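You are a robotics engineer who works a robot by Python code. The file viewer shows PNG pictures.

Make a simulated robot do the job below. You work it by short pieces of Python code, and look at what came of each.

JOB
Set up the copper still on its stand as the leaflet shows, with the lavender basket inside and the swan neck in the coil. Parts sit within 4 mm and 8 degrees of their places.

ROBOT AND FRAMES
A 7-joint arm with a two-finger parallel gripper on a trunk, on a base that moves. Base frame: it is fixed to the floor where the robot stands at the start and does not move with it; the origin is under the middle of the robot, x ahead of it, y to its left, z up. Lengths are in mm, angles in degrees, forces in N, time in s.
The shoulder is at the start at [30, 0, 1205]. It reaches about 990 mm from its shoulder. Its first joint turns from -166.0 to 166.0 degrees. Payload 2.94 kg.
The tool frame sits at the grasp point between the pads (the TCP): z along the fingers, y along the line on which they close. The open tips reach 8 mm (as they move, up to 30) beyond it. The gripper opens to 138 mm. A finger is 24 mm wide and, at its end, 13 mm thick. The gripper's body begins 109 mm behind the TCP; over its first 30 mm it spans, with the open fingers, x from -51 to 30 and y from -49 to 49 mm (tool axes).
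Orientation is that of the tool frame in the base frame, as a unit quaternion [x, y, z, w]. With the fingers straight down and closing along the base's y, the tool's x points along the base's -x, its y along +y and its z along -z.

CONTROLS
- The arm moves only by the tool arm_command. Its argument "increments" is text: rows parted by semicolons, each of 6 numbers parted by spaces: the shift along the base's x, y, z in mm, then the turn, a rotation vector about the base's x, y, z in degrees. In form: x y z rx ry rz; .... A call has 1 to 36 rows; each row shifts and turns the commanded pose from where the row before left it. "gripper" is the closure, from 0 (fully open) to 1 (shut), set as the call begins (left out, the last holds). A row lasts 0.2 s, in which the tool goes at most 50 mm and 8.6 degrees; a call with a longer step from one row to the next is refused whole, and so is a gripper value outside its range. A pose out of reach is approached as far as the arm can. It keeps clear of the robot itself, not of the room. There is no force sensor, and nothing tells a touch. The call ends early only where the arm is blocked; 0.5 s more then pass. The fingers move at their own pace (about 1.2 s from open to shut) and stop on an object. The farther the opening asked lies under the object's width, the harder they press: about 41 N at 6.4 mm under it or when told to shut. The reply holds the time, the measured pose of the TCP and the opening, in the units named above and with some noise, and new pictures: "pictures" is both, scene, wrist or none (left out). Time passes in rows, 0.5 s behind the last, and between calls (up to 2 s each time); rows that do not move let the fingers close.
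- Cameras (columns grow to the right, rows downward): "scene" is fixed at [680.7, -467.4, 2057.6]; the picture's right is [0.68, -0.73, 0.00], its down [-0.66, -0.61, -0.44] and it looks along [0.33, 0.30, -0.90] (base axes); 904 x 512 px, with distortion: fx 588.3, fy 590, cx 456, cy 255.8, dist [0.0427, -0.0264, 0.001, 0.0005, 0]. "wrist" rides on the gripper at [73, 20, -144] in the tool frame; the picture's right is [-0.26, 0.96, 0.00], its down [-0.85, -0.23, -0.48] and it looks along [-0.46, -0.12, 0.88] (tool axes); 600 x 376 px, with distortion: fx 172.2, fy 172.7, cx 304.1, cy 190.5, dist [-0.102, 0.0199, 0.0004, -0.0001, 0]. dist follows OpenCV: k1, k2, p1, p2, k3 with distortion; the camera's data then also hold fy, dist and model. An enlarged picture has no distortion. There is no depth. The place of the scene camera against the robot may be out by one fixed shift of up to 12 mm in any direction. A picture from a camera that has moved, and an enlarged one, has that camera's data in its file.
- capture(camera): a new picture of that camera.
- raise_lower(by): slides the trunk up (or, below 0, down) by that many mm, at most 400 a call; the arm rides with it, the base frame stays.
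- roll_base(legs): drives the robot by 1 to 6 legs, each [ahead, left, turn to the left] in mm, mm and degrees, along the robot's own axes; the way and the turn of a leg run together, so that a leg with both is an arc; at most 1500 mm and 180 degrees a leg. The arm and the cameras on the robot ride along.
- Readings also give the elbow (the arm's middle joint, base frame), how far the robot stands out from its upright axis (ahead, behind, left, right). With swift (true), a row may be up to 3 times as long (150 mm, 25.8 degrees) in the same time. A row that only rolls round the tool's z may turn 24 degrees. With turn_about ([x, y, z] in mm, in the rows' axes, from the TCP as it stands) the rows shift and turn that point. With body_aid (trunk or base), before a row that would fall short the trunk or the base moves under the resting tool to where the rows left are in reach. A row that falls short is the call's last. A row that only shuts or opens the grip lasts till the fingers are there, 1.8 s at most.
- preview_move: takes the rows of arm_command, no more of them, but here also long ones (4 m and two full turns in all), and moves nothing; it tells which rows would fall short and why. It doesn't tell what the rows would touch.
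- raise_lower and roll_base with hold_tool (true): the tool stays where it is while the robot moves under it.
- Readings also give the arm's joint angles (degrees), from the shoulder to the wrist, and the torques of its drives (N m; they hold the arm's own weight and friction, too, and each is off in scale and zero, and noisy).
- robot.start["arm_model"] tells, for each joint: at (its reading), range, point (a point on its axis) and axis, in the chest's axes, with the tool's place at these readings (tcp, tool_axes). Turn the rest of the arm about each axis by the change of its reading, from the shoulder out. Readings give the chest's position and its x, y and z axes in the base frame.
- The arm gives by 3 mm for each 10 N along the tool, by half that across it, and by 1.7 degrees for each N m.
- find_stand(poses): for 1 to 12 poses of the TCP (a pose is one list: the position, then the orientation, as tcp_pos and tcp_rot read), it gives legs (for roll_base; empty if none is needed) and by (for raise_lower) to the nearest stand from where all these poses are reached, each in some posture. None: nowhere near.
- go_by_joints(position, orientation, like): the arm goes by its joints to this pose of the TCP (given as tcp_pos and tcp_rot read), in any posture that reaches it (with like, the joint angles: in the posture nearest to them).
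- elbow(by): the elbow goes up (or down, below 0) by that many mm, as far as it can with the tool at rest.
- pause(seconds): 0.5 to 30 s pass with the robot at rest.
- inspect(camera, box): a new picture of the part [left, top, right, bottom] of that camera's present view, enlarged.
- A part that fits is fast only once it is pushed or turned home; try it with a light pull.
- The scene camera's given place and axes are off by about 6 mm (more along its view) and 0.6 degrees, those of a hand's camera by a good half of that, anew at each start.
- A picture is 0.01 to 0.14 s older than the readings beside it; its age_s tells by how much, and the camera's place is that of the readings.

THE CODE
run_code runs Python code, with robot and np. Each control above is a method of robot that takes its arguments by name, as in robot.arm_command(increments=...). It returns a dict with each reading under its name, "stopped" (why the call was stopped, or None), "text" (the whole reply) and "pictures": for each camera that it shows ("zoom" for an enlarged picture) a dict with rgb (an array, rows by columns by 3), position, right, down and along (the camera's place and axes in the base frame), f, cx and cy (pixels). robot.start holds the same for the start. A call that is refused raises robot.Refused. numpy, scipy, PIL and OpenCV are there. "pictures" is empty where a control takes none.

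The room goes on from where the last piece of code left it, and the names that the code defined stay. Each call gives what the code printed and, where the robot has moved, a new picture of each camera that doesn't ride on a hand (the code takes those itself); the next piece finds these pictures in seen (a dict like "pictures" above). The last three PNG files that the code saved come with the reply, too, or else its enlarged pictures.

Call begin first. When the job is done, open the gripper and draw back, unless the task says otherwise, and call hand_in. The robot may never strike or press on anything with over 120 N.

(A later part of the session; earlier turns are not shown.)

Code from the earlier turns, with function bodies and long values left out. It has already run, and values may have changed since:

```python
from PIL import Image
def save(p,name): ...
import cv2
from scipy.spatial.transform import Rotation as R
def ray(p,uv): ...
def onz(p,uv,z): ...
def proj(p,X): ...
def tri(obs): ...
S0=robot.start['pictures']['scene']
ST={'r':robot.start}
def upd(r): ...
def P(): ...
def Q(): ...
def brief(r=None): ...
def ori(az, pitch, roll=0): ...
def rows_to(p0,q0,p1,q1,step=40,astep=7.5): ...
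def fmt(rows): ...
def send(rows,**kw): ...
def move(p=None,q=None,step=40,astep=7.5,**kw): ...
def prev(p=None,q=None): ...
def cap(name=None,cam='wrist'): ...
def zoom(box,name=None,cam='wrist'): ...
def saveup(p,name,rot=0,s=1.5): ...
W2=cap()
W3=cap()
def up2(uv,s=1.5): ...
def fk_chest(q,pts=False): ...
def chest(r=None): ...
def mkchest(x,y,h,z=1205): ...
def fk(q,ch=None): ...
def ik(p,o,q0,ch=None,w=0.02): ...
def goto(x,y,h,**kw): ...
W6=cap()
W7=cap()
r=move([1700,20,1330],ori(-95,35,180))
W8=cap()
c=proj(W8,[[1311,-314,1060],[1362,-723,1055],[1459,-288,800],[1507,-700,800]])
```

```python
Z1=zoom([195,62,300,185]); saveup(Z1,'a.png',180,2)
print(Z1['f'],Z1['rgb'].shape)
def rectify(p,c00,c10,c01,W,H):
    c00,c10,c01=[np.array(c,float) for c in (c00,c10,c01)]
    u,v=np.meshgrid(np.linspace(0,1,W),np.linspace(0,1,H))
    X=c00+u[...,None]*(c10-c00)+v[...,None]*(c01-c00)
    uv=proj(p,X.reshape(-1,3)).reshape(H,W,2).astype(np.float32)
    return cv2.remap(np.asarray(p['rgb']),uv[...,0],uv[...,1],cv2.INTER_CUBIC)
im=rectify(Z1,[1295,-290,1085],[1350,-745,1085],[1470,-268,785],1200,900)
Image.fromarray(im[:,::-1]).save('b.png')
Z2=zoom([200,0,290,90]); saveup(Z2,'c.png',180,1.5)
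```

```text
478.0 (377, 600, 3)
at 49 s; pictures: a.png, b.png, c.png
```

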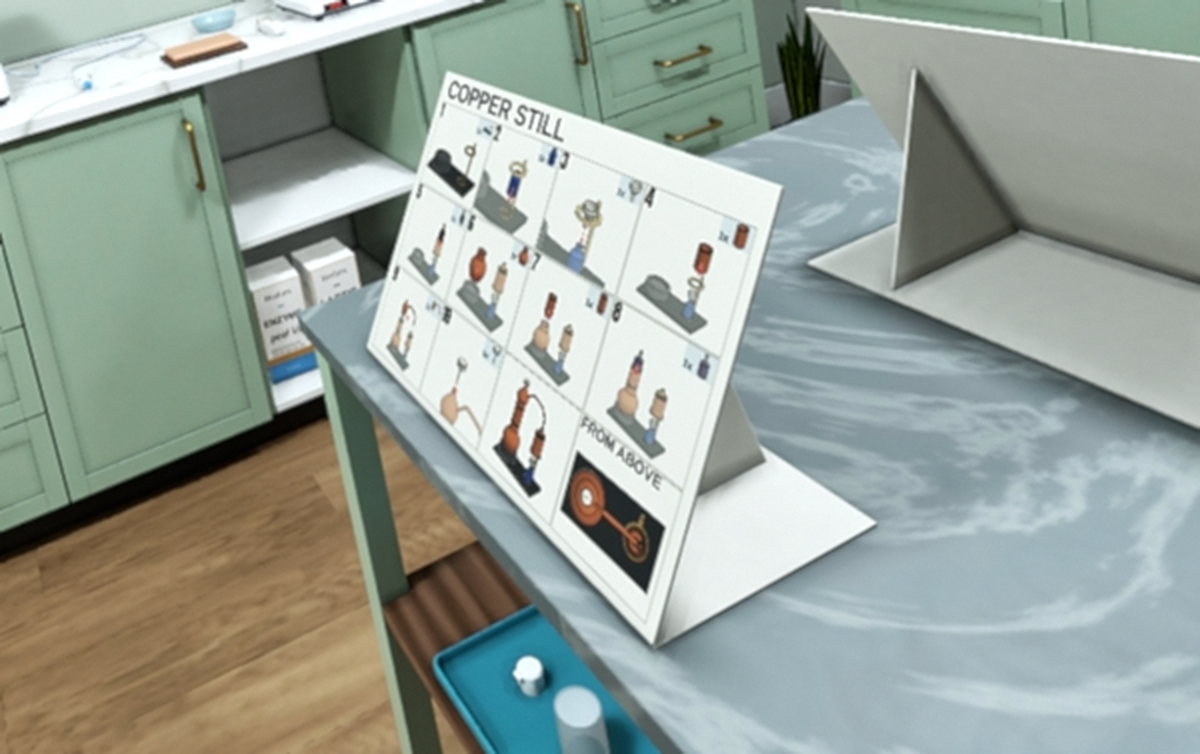

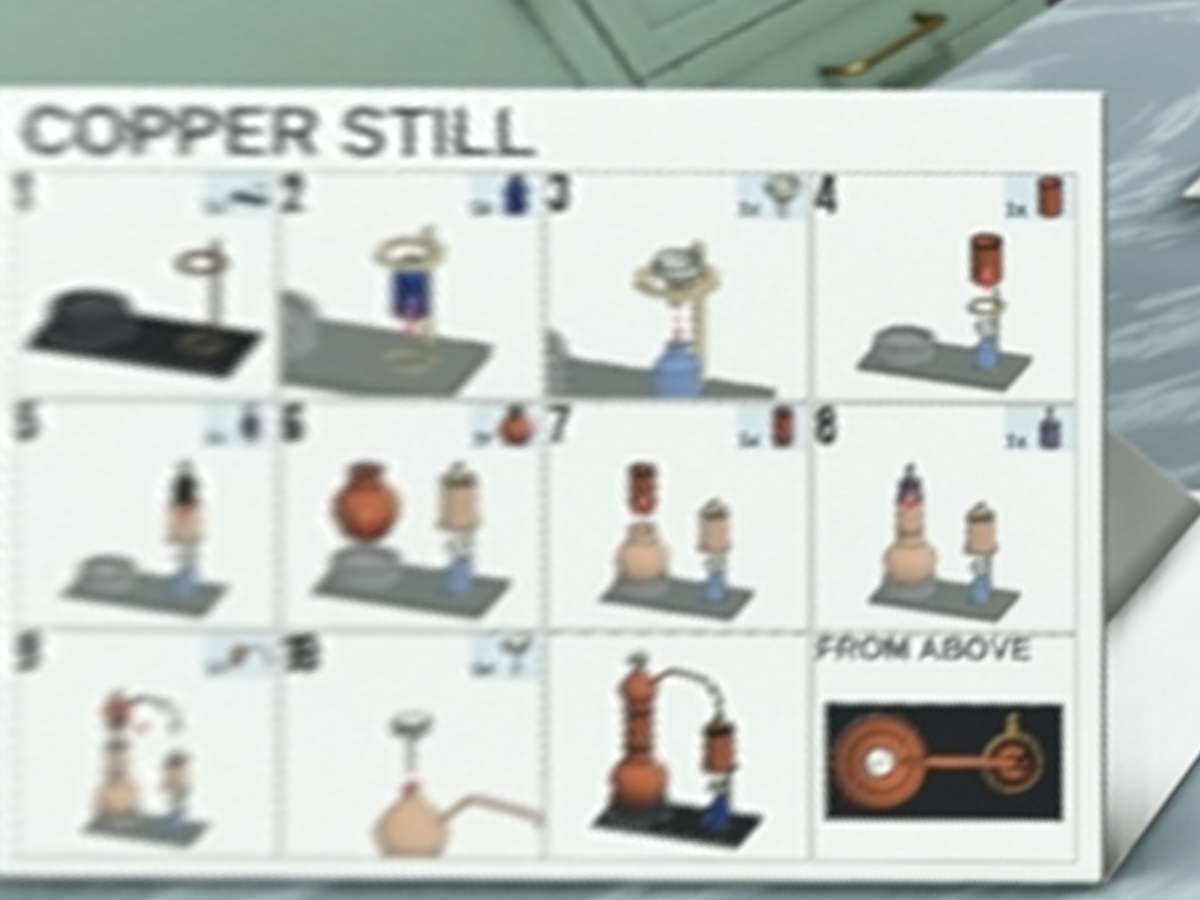

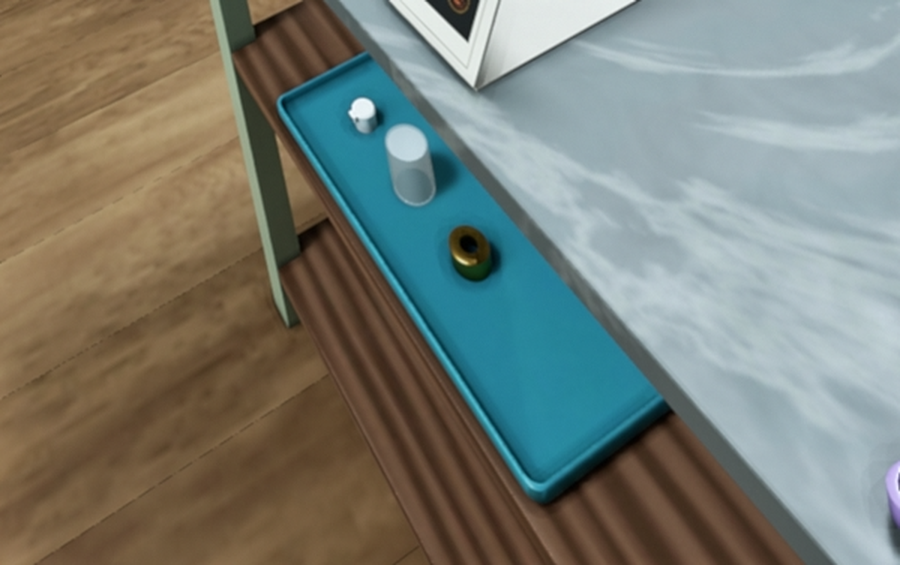

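```python
for tgt,o in [([1810,-10,1230],ori(-65,22,180)),([1780,-30,1200],ori(-70,22,180)),([1780,-10,1200],ori(-70,22,180))]:
    print(ik(np.array(tgt),o,ST['r']['joint angles']))
r=move([1780,-10,1200],ori(-70,22,180)); brief()
W9=cap(); saveup(W9,'a.png',180)
c=proj(W9,[[1311,-314,1060],[1362,-723,1055],[1459,-288,800],[1507,-700,800]]);print(c)
```

```text
(array([ -8.6,  62.4, -23. ,  37.4,  20.1,  14.7,   0.3]), np.float64(0.031174478091370483))
(array([ -9.3,  65.8, -29.5,  37.3,  19.1,  13.2,   8.5]), np.float64(0.028053084914294132))
(array([-11.6,  60.6, -27. ,  47.4,  12.9,   8.3,  11.6]), np.float64(0.025072477900162832))
t 51.1 stop None tcp [1777.9, -8.1, 1196.6] rot [0.477, 0.678, -0.324, 0.456] w 137.7 
  q [-14.2, 61.3, -33.4, 48.9, 30.9, 8.2, -1.3] base [1327.0, 825.9, -59.9] chest z 1202.8 elbow [1561.8, 552.5, 1352.2] 
  tau [1.03, -26.16, -3.07, -10.06, -0.08, -1.45, -0.03]
[[ 69.8 178. ]
 [177.  176.6]
 [ 93.6  45.1]
 [192.7 114.4]]
at 51 s; pictures: scene, a.png
```

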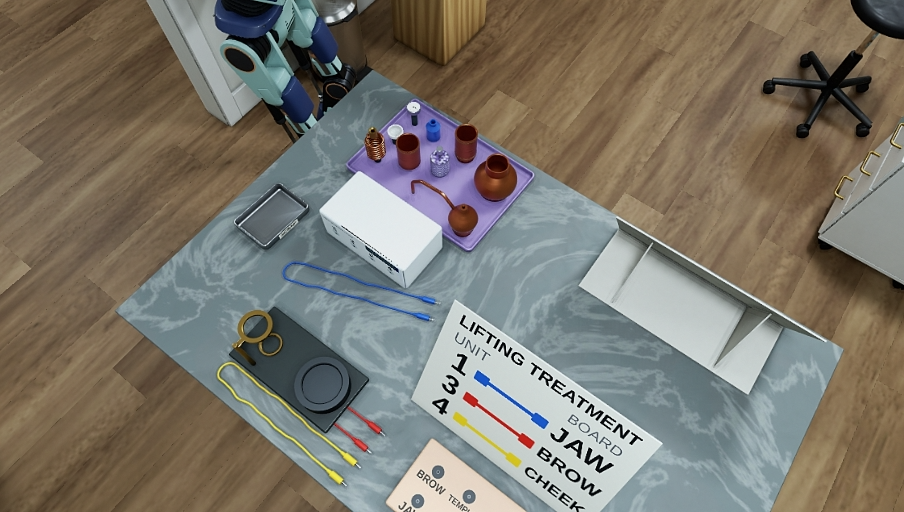

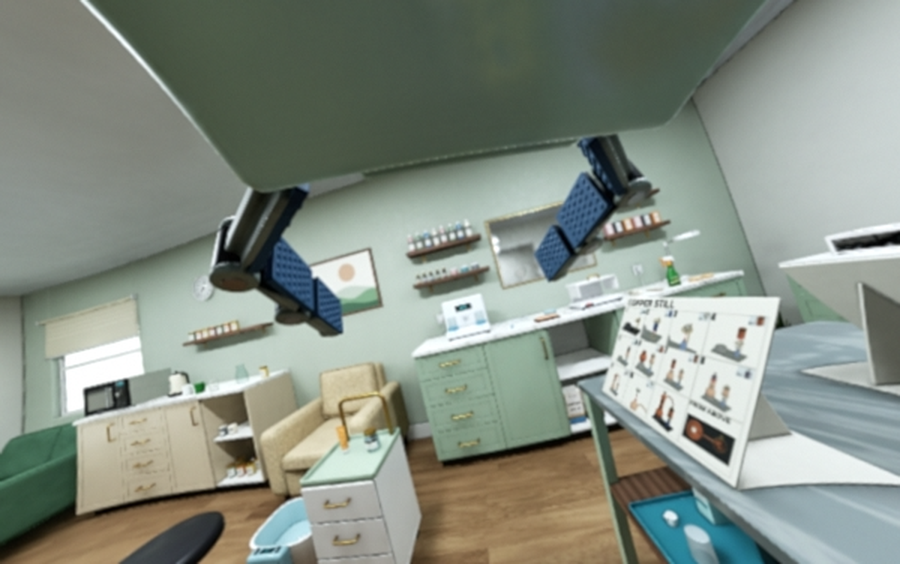

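```python
Z3=zoom([70,50,205,190])
def up3(uv): return up2(uv)
TL=tri([(W9,up2((622,295))),(S0,(826,340))]);TR=tri([(W9,up2((779,297))),(S0,(617,218))]);print(TL,TR)
BL=onz(W9,up2((601,391)),803);BR=onz(W9,up2((737,486)),803);print(BL,BR)
TLp,TRp=TL[0],TR[0]
def LP(u,v): return (TLp*(1-u)+TRp*u)*(1-v)+(BL*(1-u)+BR*u)*v
def panel(u0,v0,u1,v1,s=3200):
    c=proj(W9,[LP(u0,v0),LP(u1,v0),LP(u0,v1),LP(u1,v1)])
    lo=c.min(0)-3;hi=c.max(0)+3
    z=zoom([lo[0],lo[1],hi[0],hi[1]]); print(z['f'])
    return rectify(z,LP(u0,v0),LP(u1,v0),LP(u0,v1),int((u1-u0)*s),int((v1-v0)*s*.72))
Image.fromarray(panel(0.48,0.6,1.02,1.02,2400)).save('a.png')
Image.fromarray(panel(0.48,0.05,1.02,0.7,2200)).save('b.png')
Image.fromarray(panel(-0.02,0.05,.52,1.02,1800)).save('c.png')
```

```text
(array([1378.1, -724.5, 1061.9]), [15.411678356240866, 15.411678356240696]) (array([1323.3, -311.1, 1059.8]), [6.8790117653527, 6.87901176535211])
[1530.1 -706.1  803. ] [1472.6 -299.7  803. ]
608.4
608.9
649.4
at 51 s; pictures: a.png, b.png, c.png
```

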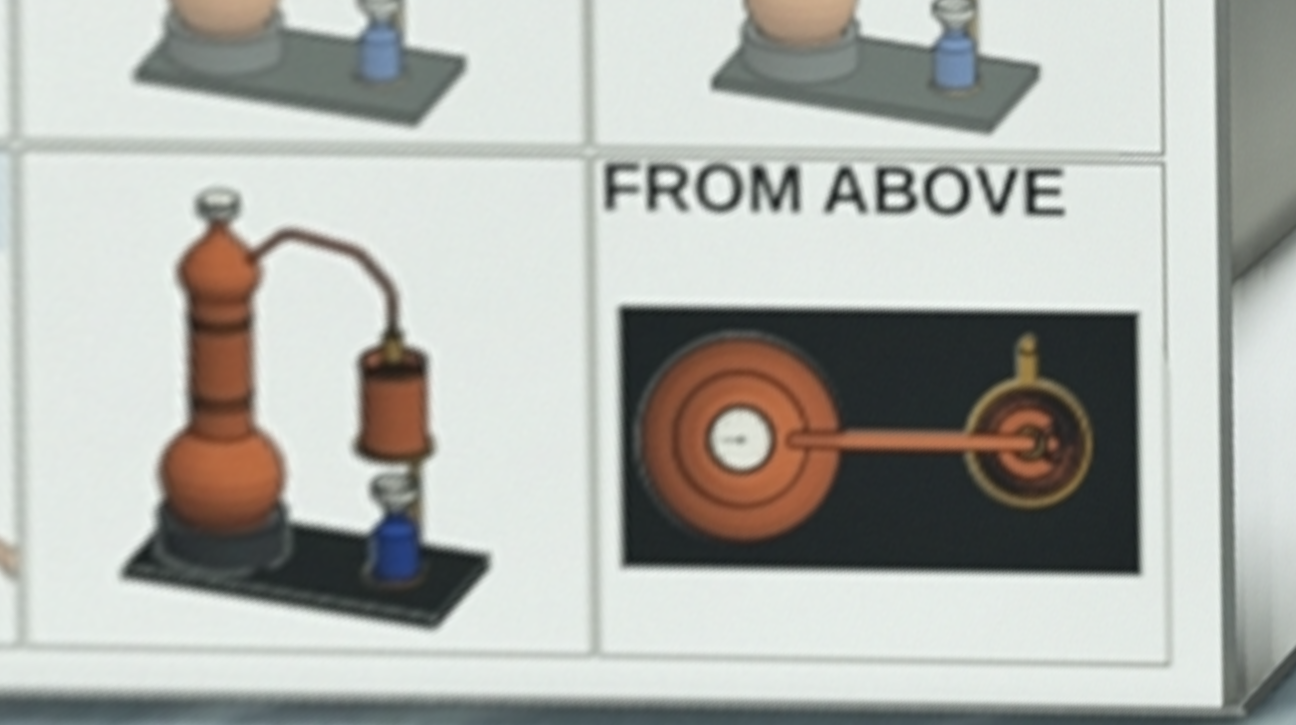

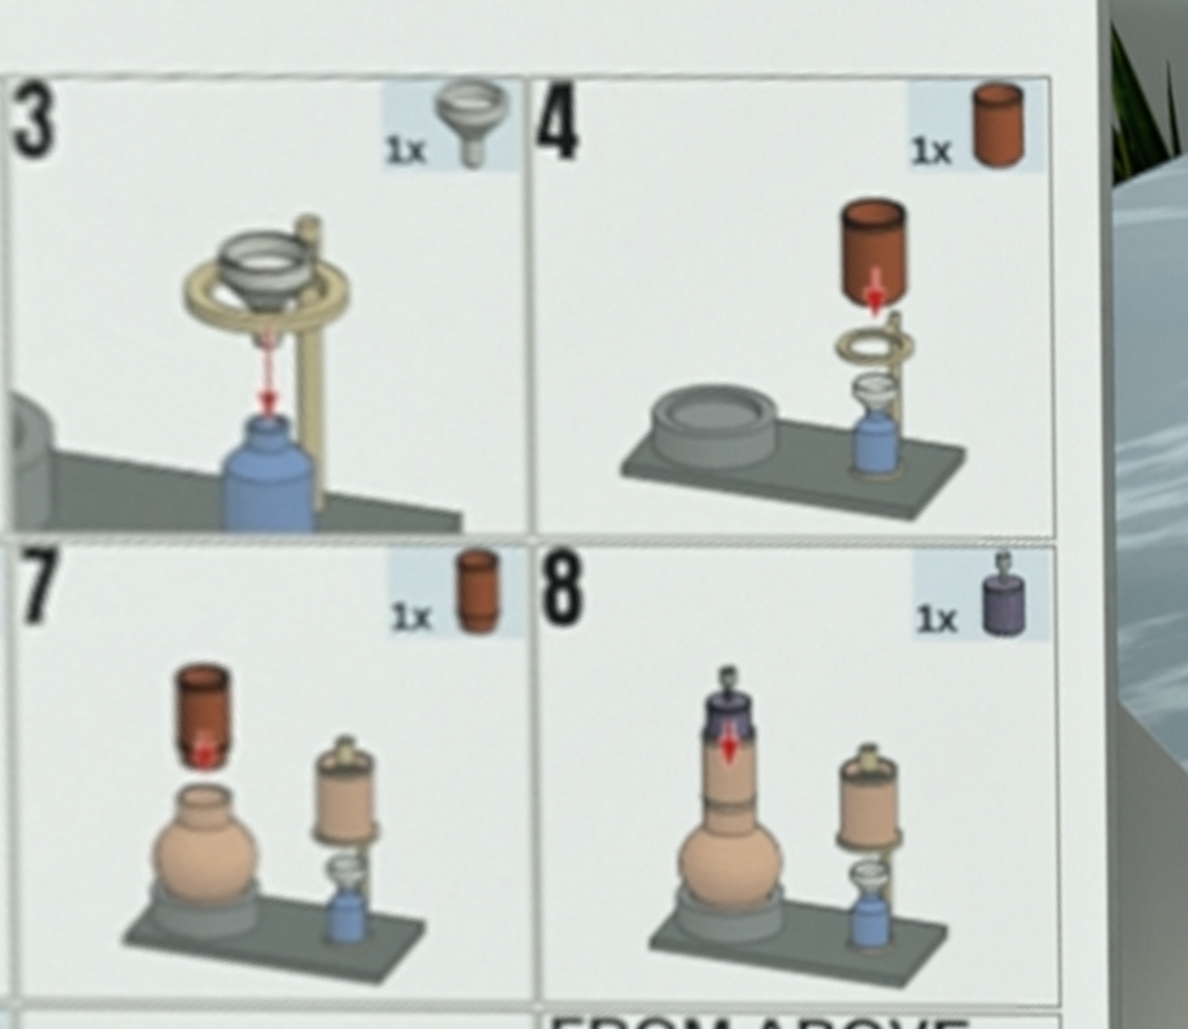

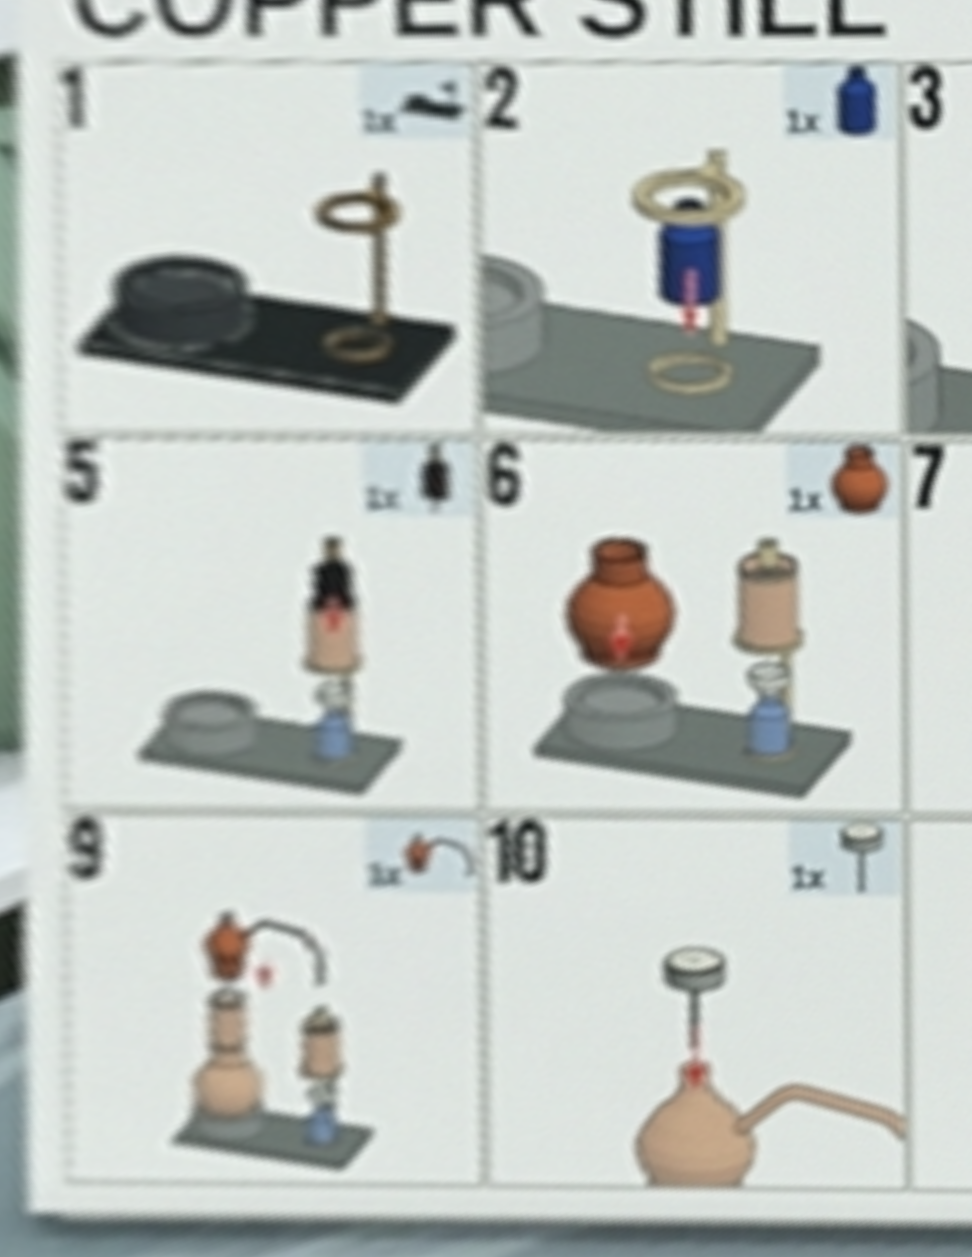

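```python
ims=[panel(0.75,0.74,0.98,0.93,5500) for i in range(6)]
Image.fromarray(np.mean(ims,0).astype(np.uint8)).save('a.png')
ims=[panel(0.5,0.66,0.75,0.98,4200) for i in range(4)]
Image.fromarray(np.mean(ims,0).astype(np.uint8)).save('b.png')
ims=[panel(0.0,0.38,0.25,0.68,4200) for i in range(4)]
Image.fromarray(np.mean(ims,0).astype(np.uint8)).save('c.png')
```

```text
1131.1
1131.1
1131.1
1131.1
1131.1
1131.1
1111.0
1111.0
1111.0
1111.0
1934.0
1934.0
1934.0
1934.0
at 51 s; pictures: a.png, b.png, c.png
```

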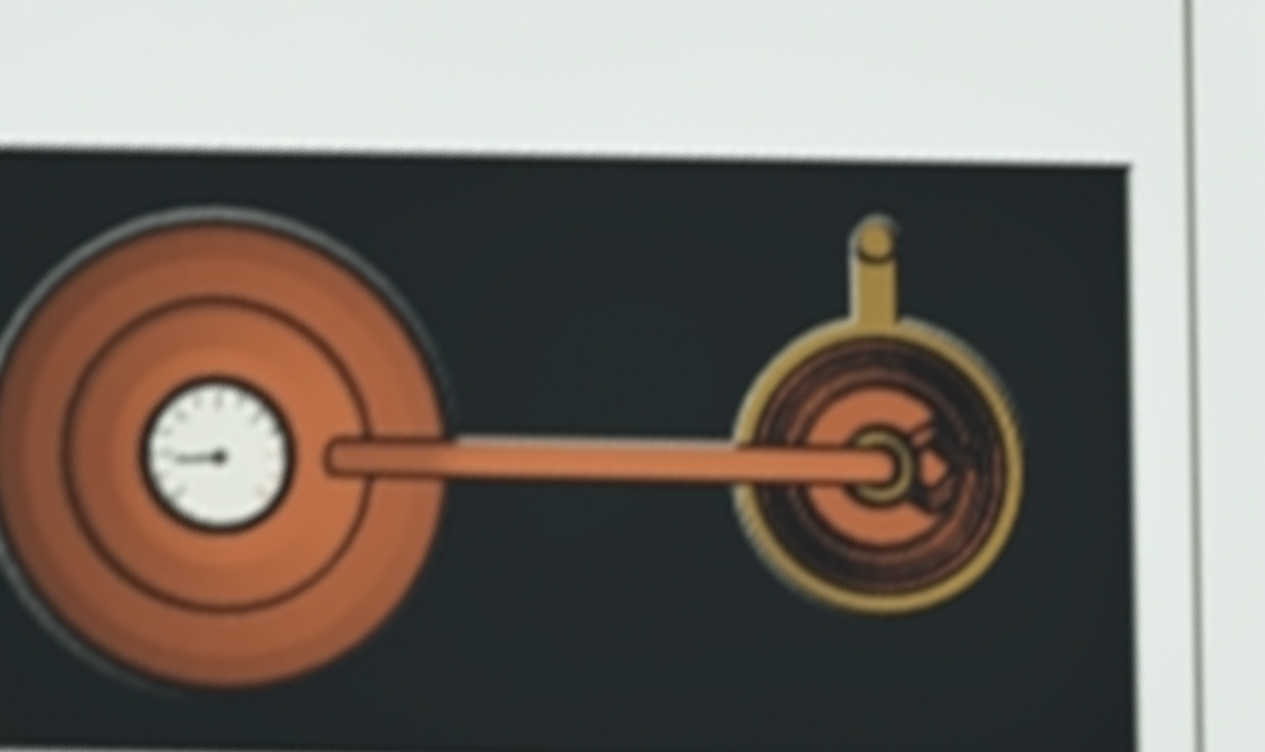

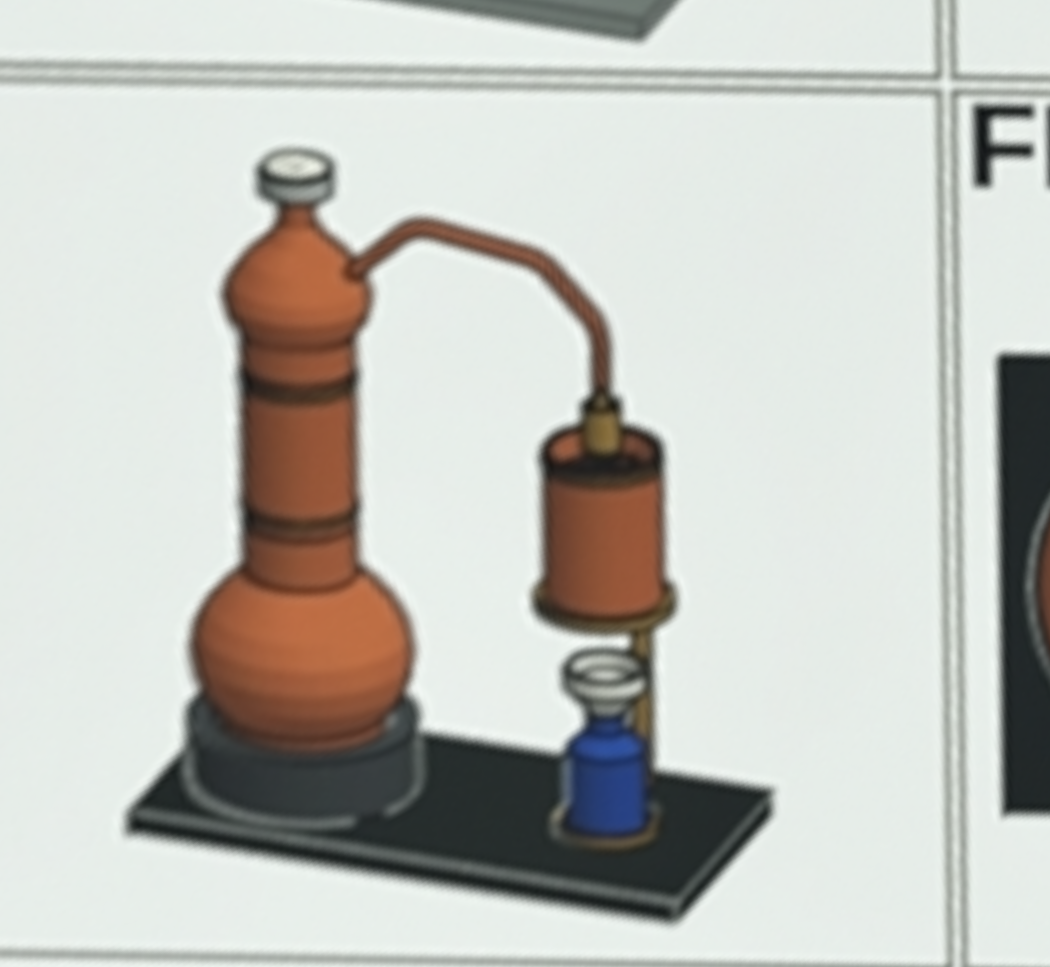

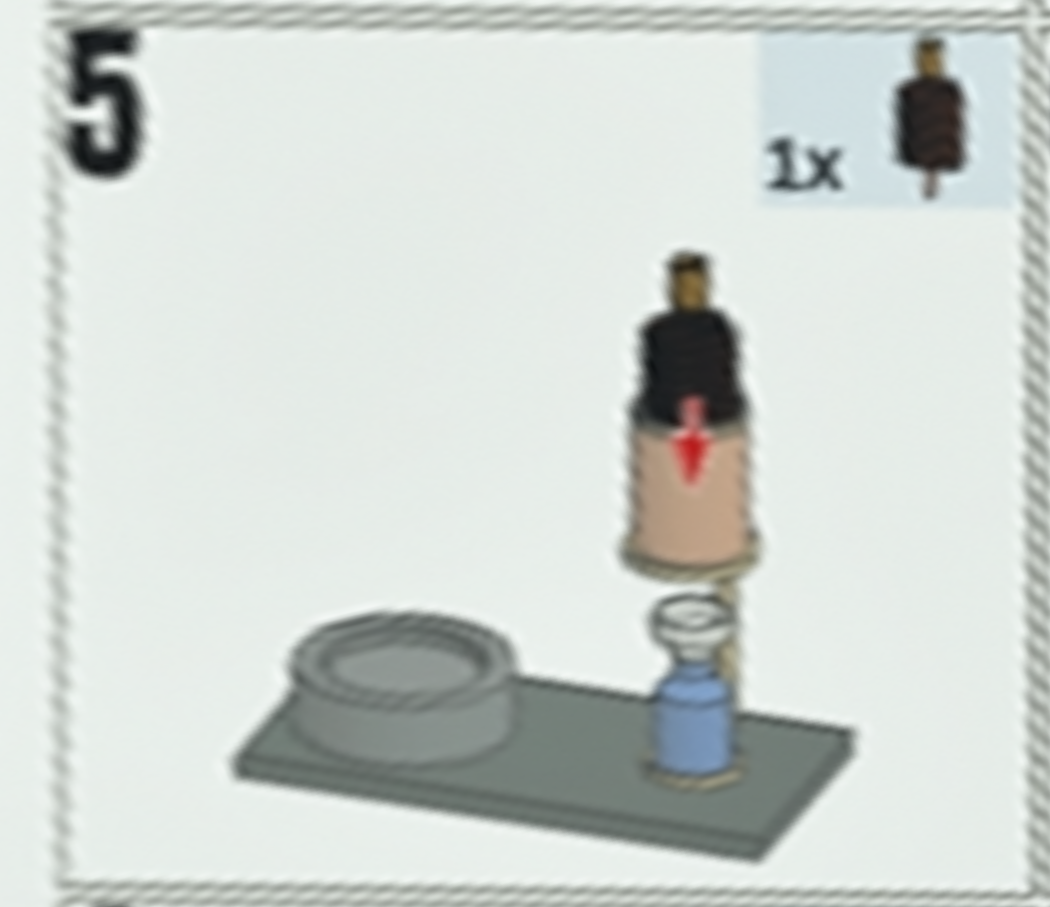

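```python
r=move([1600,200,1300],ori(-70,45,180)); 
r=move([1400,250,1200],ori(-83,60,180)); brief()
L=[]
for i in range(12):
    r=upd(robot.pause(seconds=0.5)); L.append(np.r_[r['tcp_pos'],(R.from_quat(r['tcp_rot'])*ori(-83,60,180).inv()).as_rotvec(degrees=True),r['width'],r['chest position'],r['joint torques']])
L=np.array(L); np.set_printoptions(precision=2,suppress=True,linewidth=150)
print(L.mean(0));print(L.std(0))
for i in range(4):
    r=robot.capture(camera='wrist'); p=r['pictures']['wrist']; print(p['position'],p['along']*100,r.keys() if i==0 else '')
print(r['text'])
saveup(p,'a.png',180)
```

```text
t 55.0 stop None tcp [1401.0, 250.7, 1201.4] rot [0.641, 0.724, -0.168, 0.194] w 137.7 
  q [-13.8, 10.9, -43.5, 107.1, 16.5, 36.1, -14.7] base [1327.0, 825.9, -59.9] chest z 1204.9 elbow [1391.0, 717.0, 1552.1] 
  tau [0.56, -10.82, -1.14, -10.09, -0.01, -0.66, -0.05]
[1401.08  250.2  1201.3     0.36   -0.06   -0.09  137.7  1330.    826.3  1204.9     0.64  -11.29   -0.82  -10.02    0.07   -0.72   -0.08]
[0.04 0.   0.   0.   0.   0.   0.   0.   0.   0.   0.1  0.16 0.08 0.12 0.02 0.01 0.02]
[1404.7  387.  1290.2] [ -2.14 -84.25 -53.82] dict_keys(['stopped', 'text', 'taken', 'pictures'])
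[1404.7  387.  1290.2] [ -2.14 -84.25 -53.82] 
[1404.7  387.  1290.2] [ -2.14 -84.25 -53.82] 
[1404.7  387.  1290.2] [ -2.14 -84.25 -53.82] 
taken
at 61 s; pictures: scene, a.png
```

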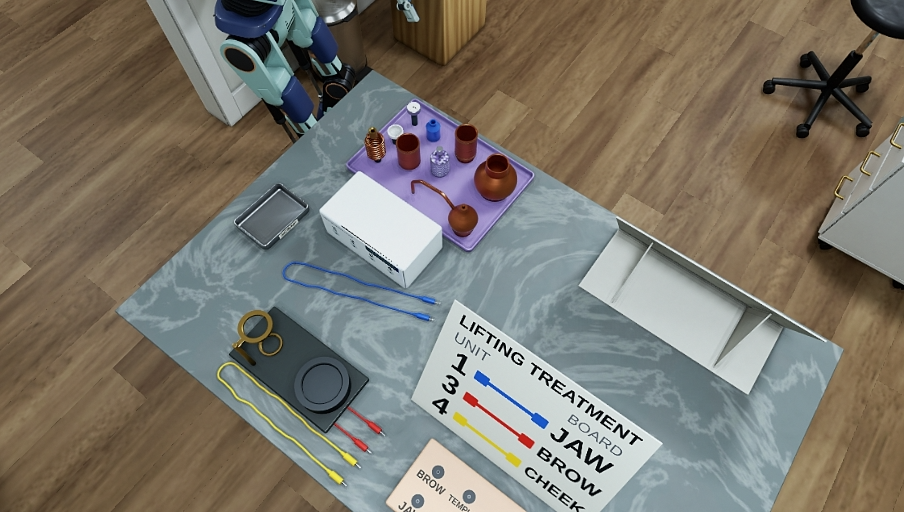

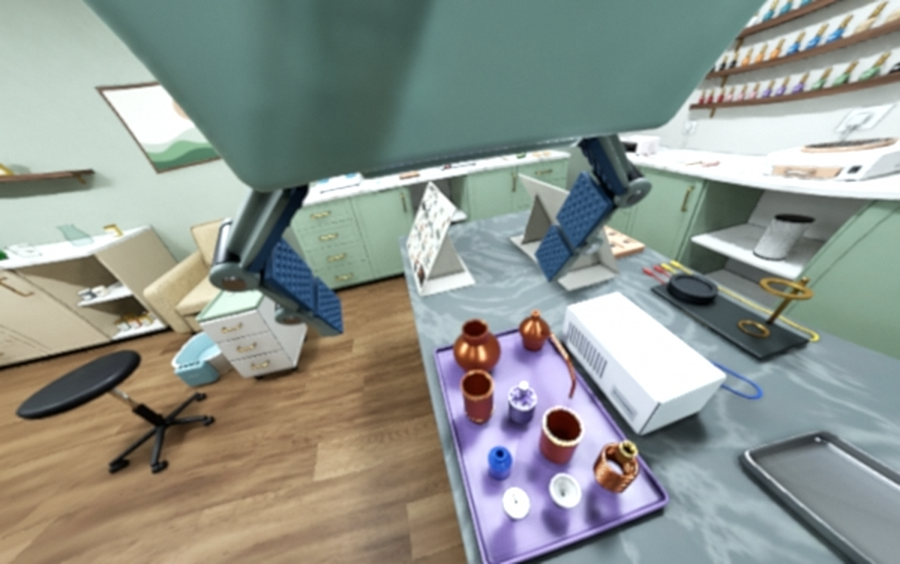

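```python
L=[];ZZ=[]
for i in range(10):
    r=send([np.r_[0,0,10,0,0,0],np.r_[0,0,-10,0,0,0],np.zeros(6)])
    f=fk(r['joint angles'])
    L.append(np.r_[r['tcp_pos'],(R.from_quat(r['tcp_rot'])*ori(-83,60,180).inv()).as_rotvec(degrees=True),f[0],r['chest position'],r['joint angles']])
    ZZ.append(zoom([180,20,300,110]))
L=np.array(L);print(L[:,:12]);print(L.mean(0));print(L.std(0))
g=[cv2.cvtColor(np.asarray(z['rgb']),cv2.COLOR_RGB2GRAY).astype(np.float32) for z in ZZ]
print(ZZ[0]['f'],[np.round(cv2.phaseCorrelate(g[0],x)[0],2).tolist() for x in g])
saveup(ZZ[0],'a.png',180,2)
```

```text
[[1400.1   251.5  1201.1     0.36   -0.06   -0.09 1400.98  252.91 1202.02 1330.1   826.   1204.9 ]
 [1400.7   253.3  1202.1     0.36   -0.06   -0.09 1400.28  253.87 1202.67 1329.9   826.5  1204.9 ]
 [1400.7   252.   1201.8     0.36   -0.06   -0.09 1401.17  252.85 1201.99 1330.    826.2  1204.9 ]
 [1400.3   252.   1202.      0.36   -0.06   -0.09 1399.81  253.38 1201.76 1330.    826.2  1204.9 ]
 [1400.6   251.8  1202.2     0.36   -0.06   -0.09 1400.93  252.88 1202.34 1329.9   826.4  1204.9 ]
 [1402.5   252.   1202.6     0.36   -0.06   -0.09 1401.79  252.8  1202.05 1330.1   826.2  1204.9 ]
 [1400.6   253.5  1202.8     0.28   -0.14   -0.07 1401.59  254.81 1202.82 1329.8   826.5  1204.9 ]
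 [1399.8   252.7  1201.7     0.46   -0.11    0.   1400.02  253.82 1201.97 1329.9   826.5  1204.9 ]
 [1401.4   254.1  1202.8     0.36   -0.06   -0.09 1402.07  253.47 1202.64 1330.    826.2  1204.9 ]
 [1401.4   253.1  1202.2     0.46   -0.11    0.   1401.77  253.96 1201.96 1329.9   826.5  1204.9 ]]
[1400.81  252.6  1202.13    0.37   -0.08   -0.07 1401.04  253.48 1202.22 1329.96  826.32 1204.9   -13.54   10.56  -42.97  107.15   15.56   36.22
  -13.94]
[0.74 0.82 0.5  0.05 0.03 0.04 0.75 0.62 0.35 0.09 0.17 0.   0.29 0.14 0.41 0.1  0.29 0.11 0.3 ]
578.6 [[0.0, 0.0], [1.56, 0.71], [1.07, 1.24], [1.49, 0.86], [0.78, 0.21], [-1.03, 1.07], [1.29, 3.69], [1.77, 1.46], [0.01, 2.85], [-0.08, 3.66]]
at 70 s; pictures: scene, a.png
```

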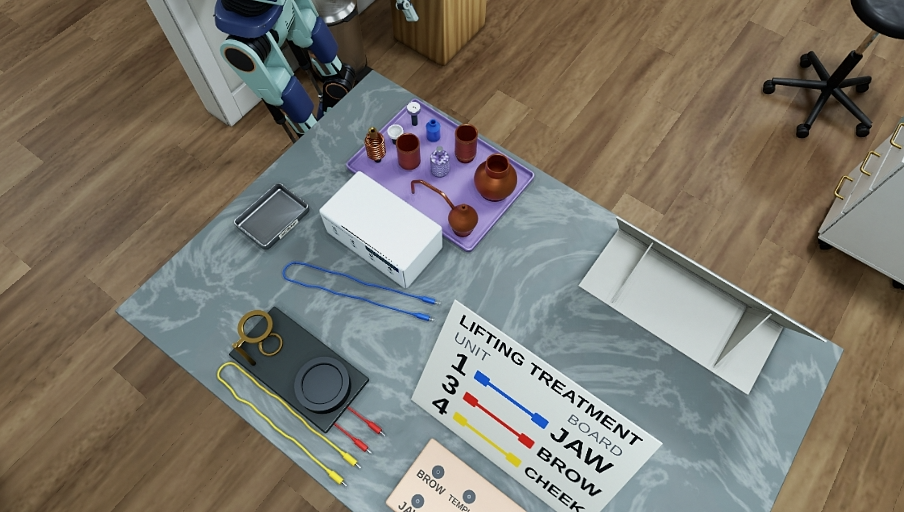

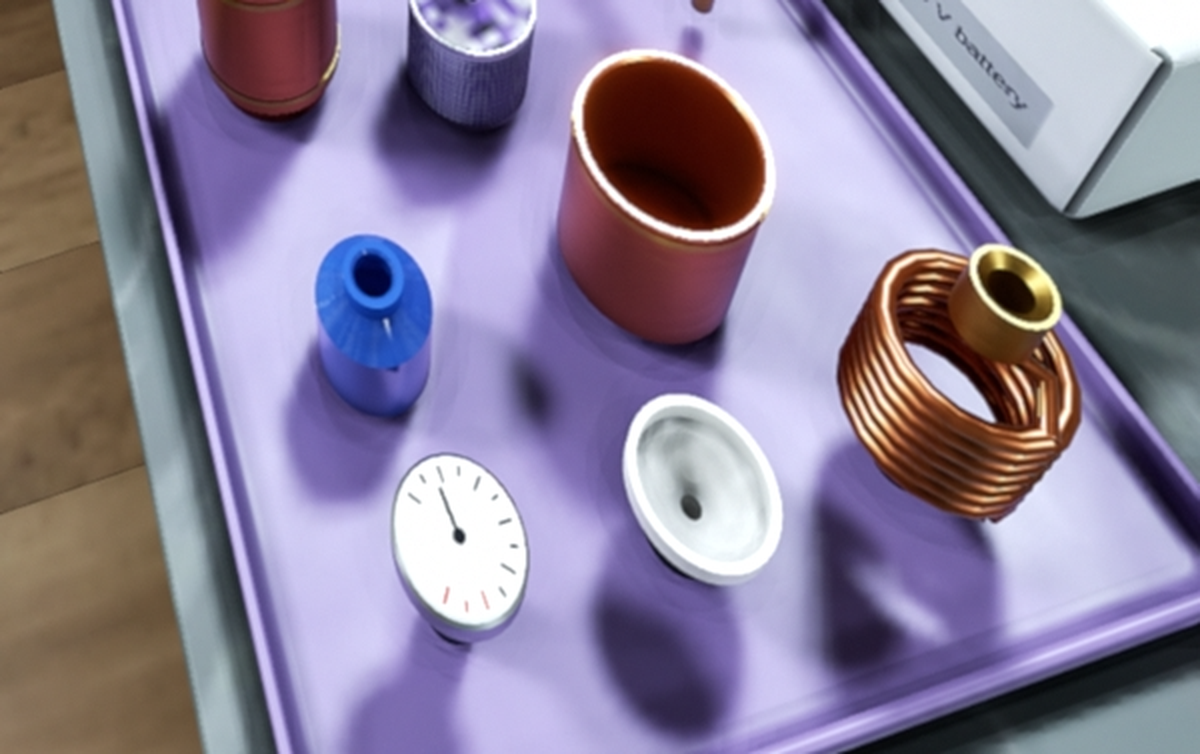

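```python
import pickle
SZ=[]
for b in [[100,200,400,370],[180,300,480,470],[250,60,550,230],[330,170,630,340],[480,170,780,340],[200,130,500,300]]:
    SZ.append(zoom(b,cam='scene'))
VIEWS=[]
def grab(tag=''):
    v={'tag':tag,'tcp':P(),'q':Q(),'base':ST['r']['robot x, y, heading'],'j':ST['r']['joint angles'],'full':cap(),'z':[]}
    for b in [[90,0,310,138],[290,0,510,138],[190,110,410,248]]:
        v['z'].append(zoom(b))
    VIEWS.append(v); return v
poses=[([1300,280,1120],ori(-90,80,180)),([1150,250,1100],ori(-110,70,180)),([1150,300,1100],ori(-110,85,120)),([1200,250,1120],ori(-110,85,240)),([1300,150,1120],ori(-90,65,180)),([1300,230,1130],ori(-90,80,100)),([1300,250,1130],ori(-90,80,260))]
for p_,o_ in poses:
    t=prev(p_,o_)
    if not t.startswith('every'): print(p_,t); continue
    move(p_,o_); send([np.zeros(6)]); grab('A'); brief()
saveup(VIEWS[1]['full'],'a.png',180)
saveup(VIEWS[3]['full'],'b.png',180)
```

```text
t 71.5 stop None tcp [1299.8, 279.2, 1119.0] rot [0.704, 0.704, -0.064, 0.063] w 137.7 
  q [1.5, 25.1, -43.9, 100.5, 24.0, 52.7, -24.0] base [1327.0, 825.9, -59.9] chest z 1204.8 elbow [1406.8, 634.1, 1519.4] 
  tau [0.32, -14.99, -2.04, -8.88, -0.03, -0.32, -0.02]
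t 73.1 stop None tcp [1146.5, 251.1, 1096.6] rot [0.807, 0.565, -0.141, 0.1] w 137.7 
  q [16.3, 31.6, -45.4, 98.9, 35.6, 42.0, -26.5] base [1327.0, 825.9, -59.9] chest z 1205.1 elbow [1373.5, 589.3, 1500.3] 
  tau [0.62, -16.74, -2.78, -8.64, 0.04, -0.5, -0.11]
t 75.6 stop None tcp [1153.7, 299.4, 1103.9] rot [0.421, 0.906, -0.043, 0.003] w 137.7 
  q [27.1, 29.5, -33.0, 92.9, 18.9, 57.9, -75.3] base [1327.0, 825.9, -59.9] chest z 1205.1 elbow [1338.7, 593.8, 1504.7] 
  tau [0.63, -16.66, -1.76, -9.02, 0.03, -0.14, -0.02]
t 79.9 stop None tcp [1198.5, 251.0, 1120.7] rot [0.995, 0.085, -0.021, 0.038] w 137.7 
  q [8.3, 42.7, -58.6, 83.6, 38.3, 69.6, 40.0] base [1327.0, 825.9, -59.9] chest z 1206.3 elbow [1411.6, 550.3, 1458.7] 
  tau [0.73, -18.09, -3.8, -8.06, -0.03, -0.18, -0.12]
t 82.9 stop None tcp [1300.4, 147.6, 1118.3] rot [0.69, 0.692, -0.153, 0.151] w 137.7 
  q [10.0, 35.3, -36.5, 87.1, 34.9, 42.4, -28.5] base [1327.0, 825.9, -59.9] chest z 1206.1 elbow [1406.3, 577.6, 1484.2] 
  tau [0.72, -19.2, -2.28, -9.14, 0.19, -0.58, -0.04]
t 85.8 stop None tcp [1300.5, 230.3, 1130.4] rot [0.086, 0.993, -0.083, 0.009] w 137.7 
  q [18.6, 28.2, -23.1, 87.7, 14.6, 57.2, -95.1] base [1327.0, 825.9, -59.9] chest z 1206.6 elbow [1369.5, 604.8, 1506.6] 
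  tau [0.59, -17.53, -1.36, -9.62, 0.03, -0.22, -0.06]
t 90.8 stop None tcp [1300.7, 250.3, 1130.2] rot [0.992, 0.085, -0.007, 0.087] w 137.7 
  q [-5.7, 35.0, -58.9, 93.0, 37.0, 61.5, 48.5] base [1327.0, 825.9, -59.9] chest z 1204.7 elbow [1451.4, 603.8, 1488.9] 
  tau [0.87, -15.55, -3.16, -8.9, 0.01, -0.25, -0.13]
at 91 s; pictures: scene, a.png, b.png
```

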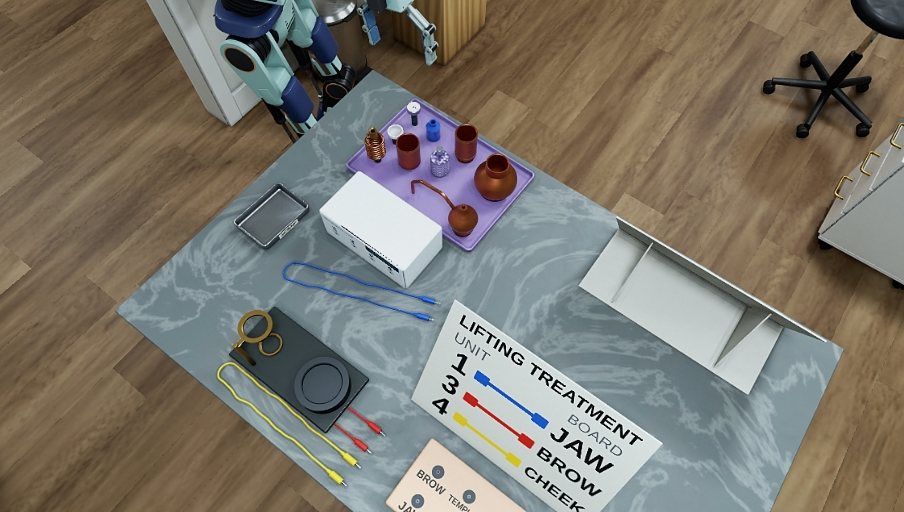

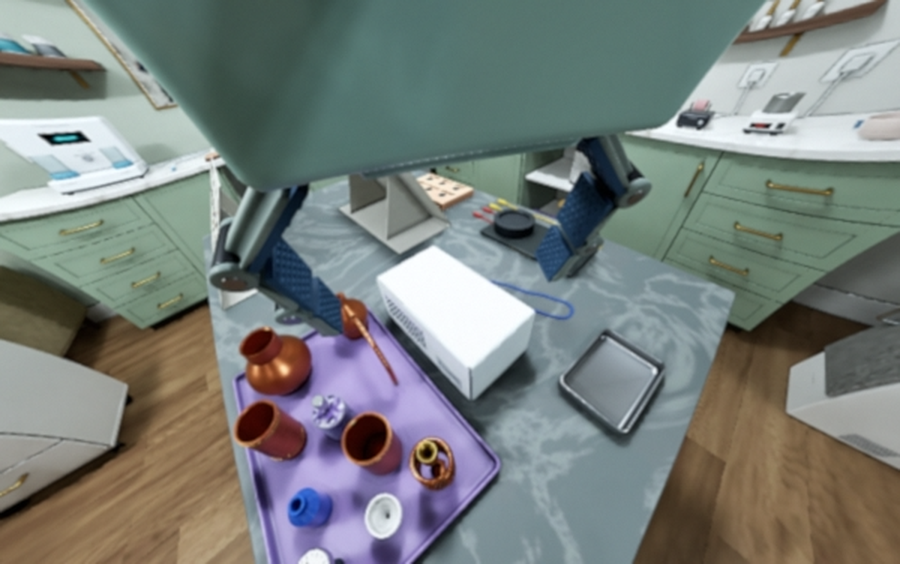

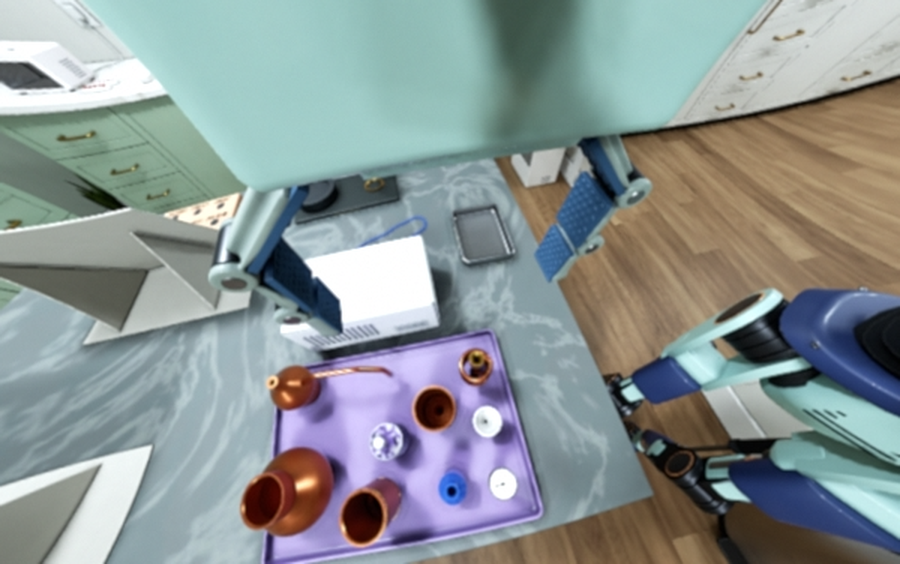

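```python
move([1400,330,1200],ori(-83,70,180))
r=goto(800,775,-83); brief()
poses=[([750,250,1100],ori(-90,80,180)),([850,150,1080],ori(-90,70,180)),([650,250,1080],ori(-100,85,120)),([900,250,1080],ori(-80,85,240)),([720,60,1100],ori(-95,60,180)),([800,200,1080],ori(-90,80,100)),([700,200,1080],ori(-90,80,260)),([950,330,1020],ori(-70,80,180)),([700,330,1000],ori(-100,65,180))]
for p_,o_ in poses:
    t=prev(p_,o_)
    if not t.startswith('every'): print(p_,t); continue
    move(p_,o_); send([np.zeros(6)]); grab('B'); brief()
saveup(VIEWS[-1]['full'],'a.png',180)
saveup(VIEWS[-3]['full'],'b.png',180)
```

```text
t 99.8 stop None tcp [663.1, 283.3, 1201.7] rot [0.789, 0.589, -0.141, 0.103] w 137.7 
  q [-25.7, 2.6, -50.6, 111.6, 2.9, 46.6, -2.7] base [798.6, 764.4, -83.1] chest z 1204.8 elbow [799.2, 690.8, 1563.1] 
  tau [0.45, -7.35, 0.17, -9.98, -0.08, -0.58, -0.01]
t 101.3 stop None tcp [748.4, 252.7, 1098.4] rot [0.704, 0.705, -0.061, 0.06] w 137.7 
  q [-19.6, 20.4, -39.6, 108.6, 20.1, 47.2, -23.1] base [798.6, 764.4, -83.1] chest z 1204.8 elbow [846.7, 592.5, 1535.1] 
  tau [0.67, -13.97, -1.4, -8.34, 0.05, -0.3, -0.08]
t 102.9 stop None tcp [852.0, 148.3, 1081.3] rot [0.697, 0.695, -0.126, 0.124] w 137.7 
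  q [-26.6, 30.8, -36.2, 99.0, 27.0, 37.1, -14.5] base [798.6, 764.4, -83.1] chest z 1204.7 elbow [897.3, 553.9, 1498.0] 
  tau [0.88, -17.45, -1.89, -8.53, 0.04, -0.6, -0.12]
t 105.1 stop None tcp [647.1, 249.0, 1080.3] rot [0.341, 0.939, -0.042, 0.007] w 137.7 
  q [4.3, 26.1, -26.0, 100.2, 15.2, 52.1, -79.7] base [798.6, 764.4, -83.2] chest z 1204.7 elbow [793.6, 551.0, 1515.0] 
  tau [0.44, -15.87, -1.43, -8.94, -0.09, -0.14, -0.02]
t 108.7 stop None tcp [902.4, 250.4, 1079.1] rot [0.939, 0.34, -0.008, 0.043] w 137.7 
  q [-40.7, 29.1, -45.9, 103.1, 26.2, 53.5, 41.2] base [798.6, 764.4, -83.1] chest z 1205.0 elbow [925.3, 585.0, 1509.3] 
  tau [0.82, -15.46, -2.01, -8.3, 0.02, -0.2, -0.1]
t 111.1 stop None tcp [717.1, 59.3, 1102.3] rot [0.712, 0.653, -0.19, 0.174] w 137.7 
  q [-3.7, 35.9, -26.1, 86.9, 30.8, 32.8, -24.4] base [798.6, 764.4, -83.2] chest z 1204.6 elbow [831.1, 502.8, 1476.2] 
  tau [0.61, -20.04, -1.69, -9.35, 0.14, -0.75, 0.0]
t 114.4 stop None tcp [802.3, 201.3, 1077.1] rot [0.086, 0.993, -0.085, 0.008] w 137.7 
  q [-1.6, 25.2, -10.3, 99.9, 6.5, 45.7, -84.9] base [798.6, 764.4, -83.1] chest z 1205.5 elbow [819.8, 555.5, 1517.2] 
  tau [0.78, -16.75, -0.42, -9.26, 0.02, -0.29, -0.04]
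t 119.5 stop None tcp [698.0, 198.6, 1080.5] rot [0.993, 0.085, -0.01, 0.086] w 137.7 
  q [-15.3, 33.6, -46.0, 97.2, 33.5, 52.6, 44.0] base [798.6, 764.4, -83.1] chest z 1205.5 elbow [861.1, 524.6, 1489.9] 
  tau [0.75, -16.87, -2.55, -8.42, 0.0, -0.27, -0.13]
t 123.0 stop None tcp [951.0, 329.7, 1019.2] rot [0.569, 0.818, -0.05, 0.072] w 137.7 
  q [-33.3, 18.6, -22.3, 123.7, 14.4, 29.7, -12.8] base [798.6, 764.4, -83.1] chest z 1205.0 elbow [881.2, 616.4, 1535.4] 
  tau [0.97, -13.51, -0.44, -7.71, 0.07, -0.19, -0.13]
t 125.2 stop None tcp [699.0, 330.7, 999.5] rot [0.747, 0.629, -0.162, 0.139] w 137.7 
  q [25.7, 13.4, 3.6, 139.9, 39.0, 2.8, -44.4] base [798.6, 764.4, -83.2] chest z 1205.0 elbow [761.5, 625.9, 1543.9] 
  tau [0.43, -11.52, 0.13, -6.53, -0.06, -0.48, -0.05]
at 125 s; pictures: scene, a.png, b.png
```

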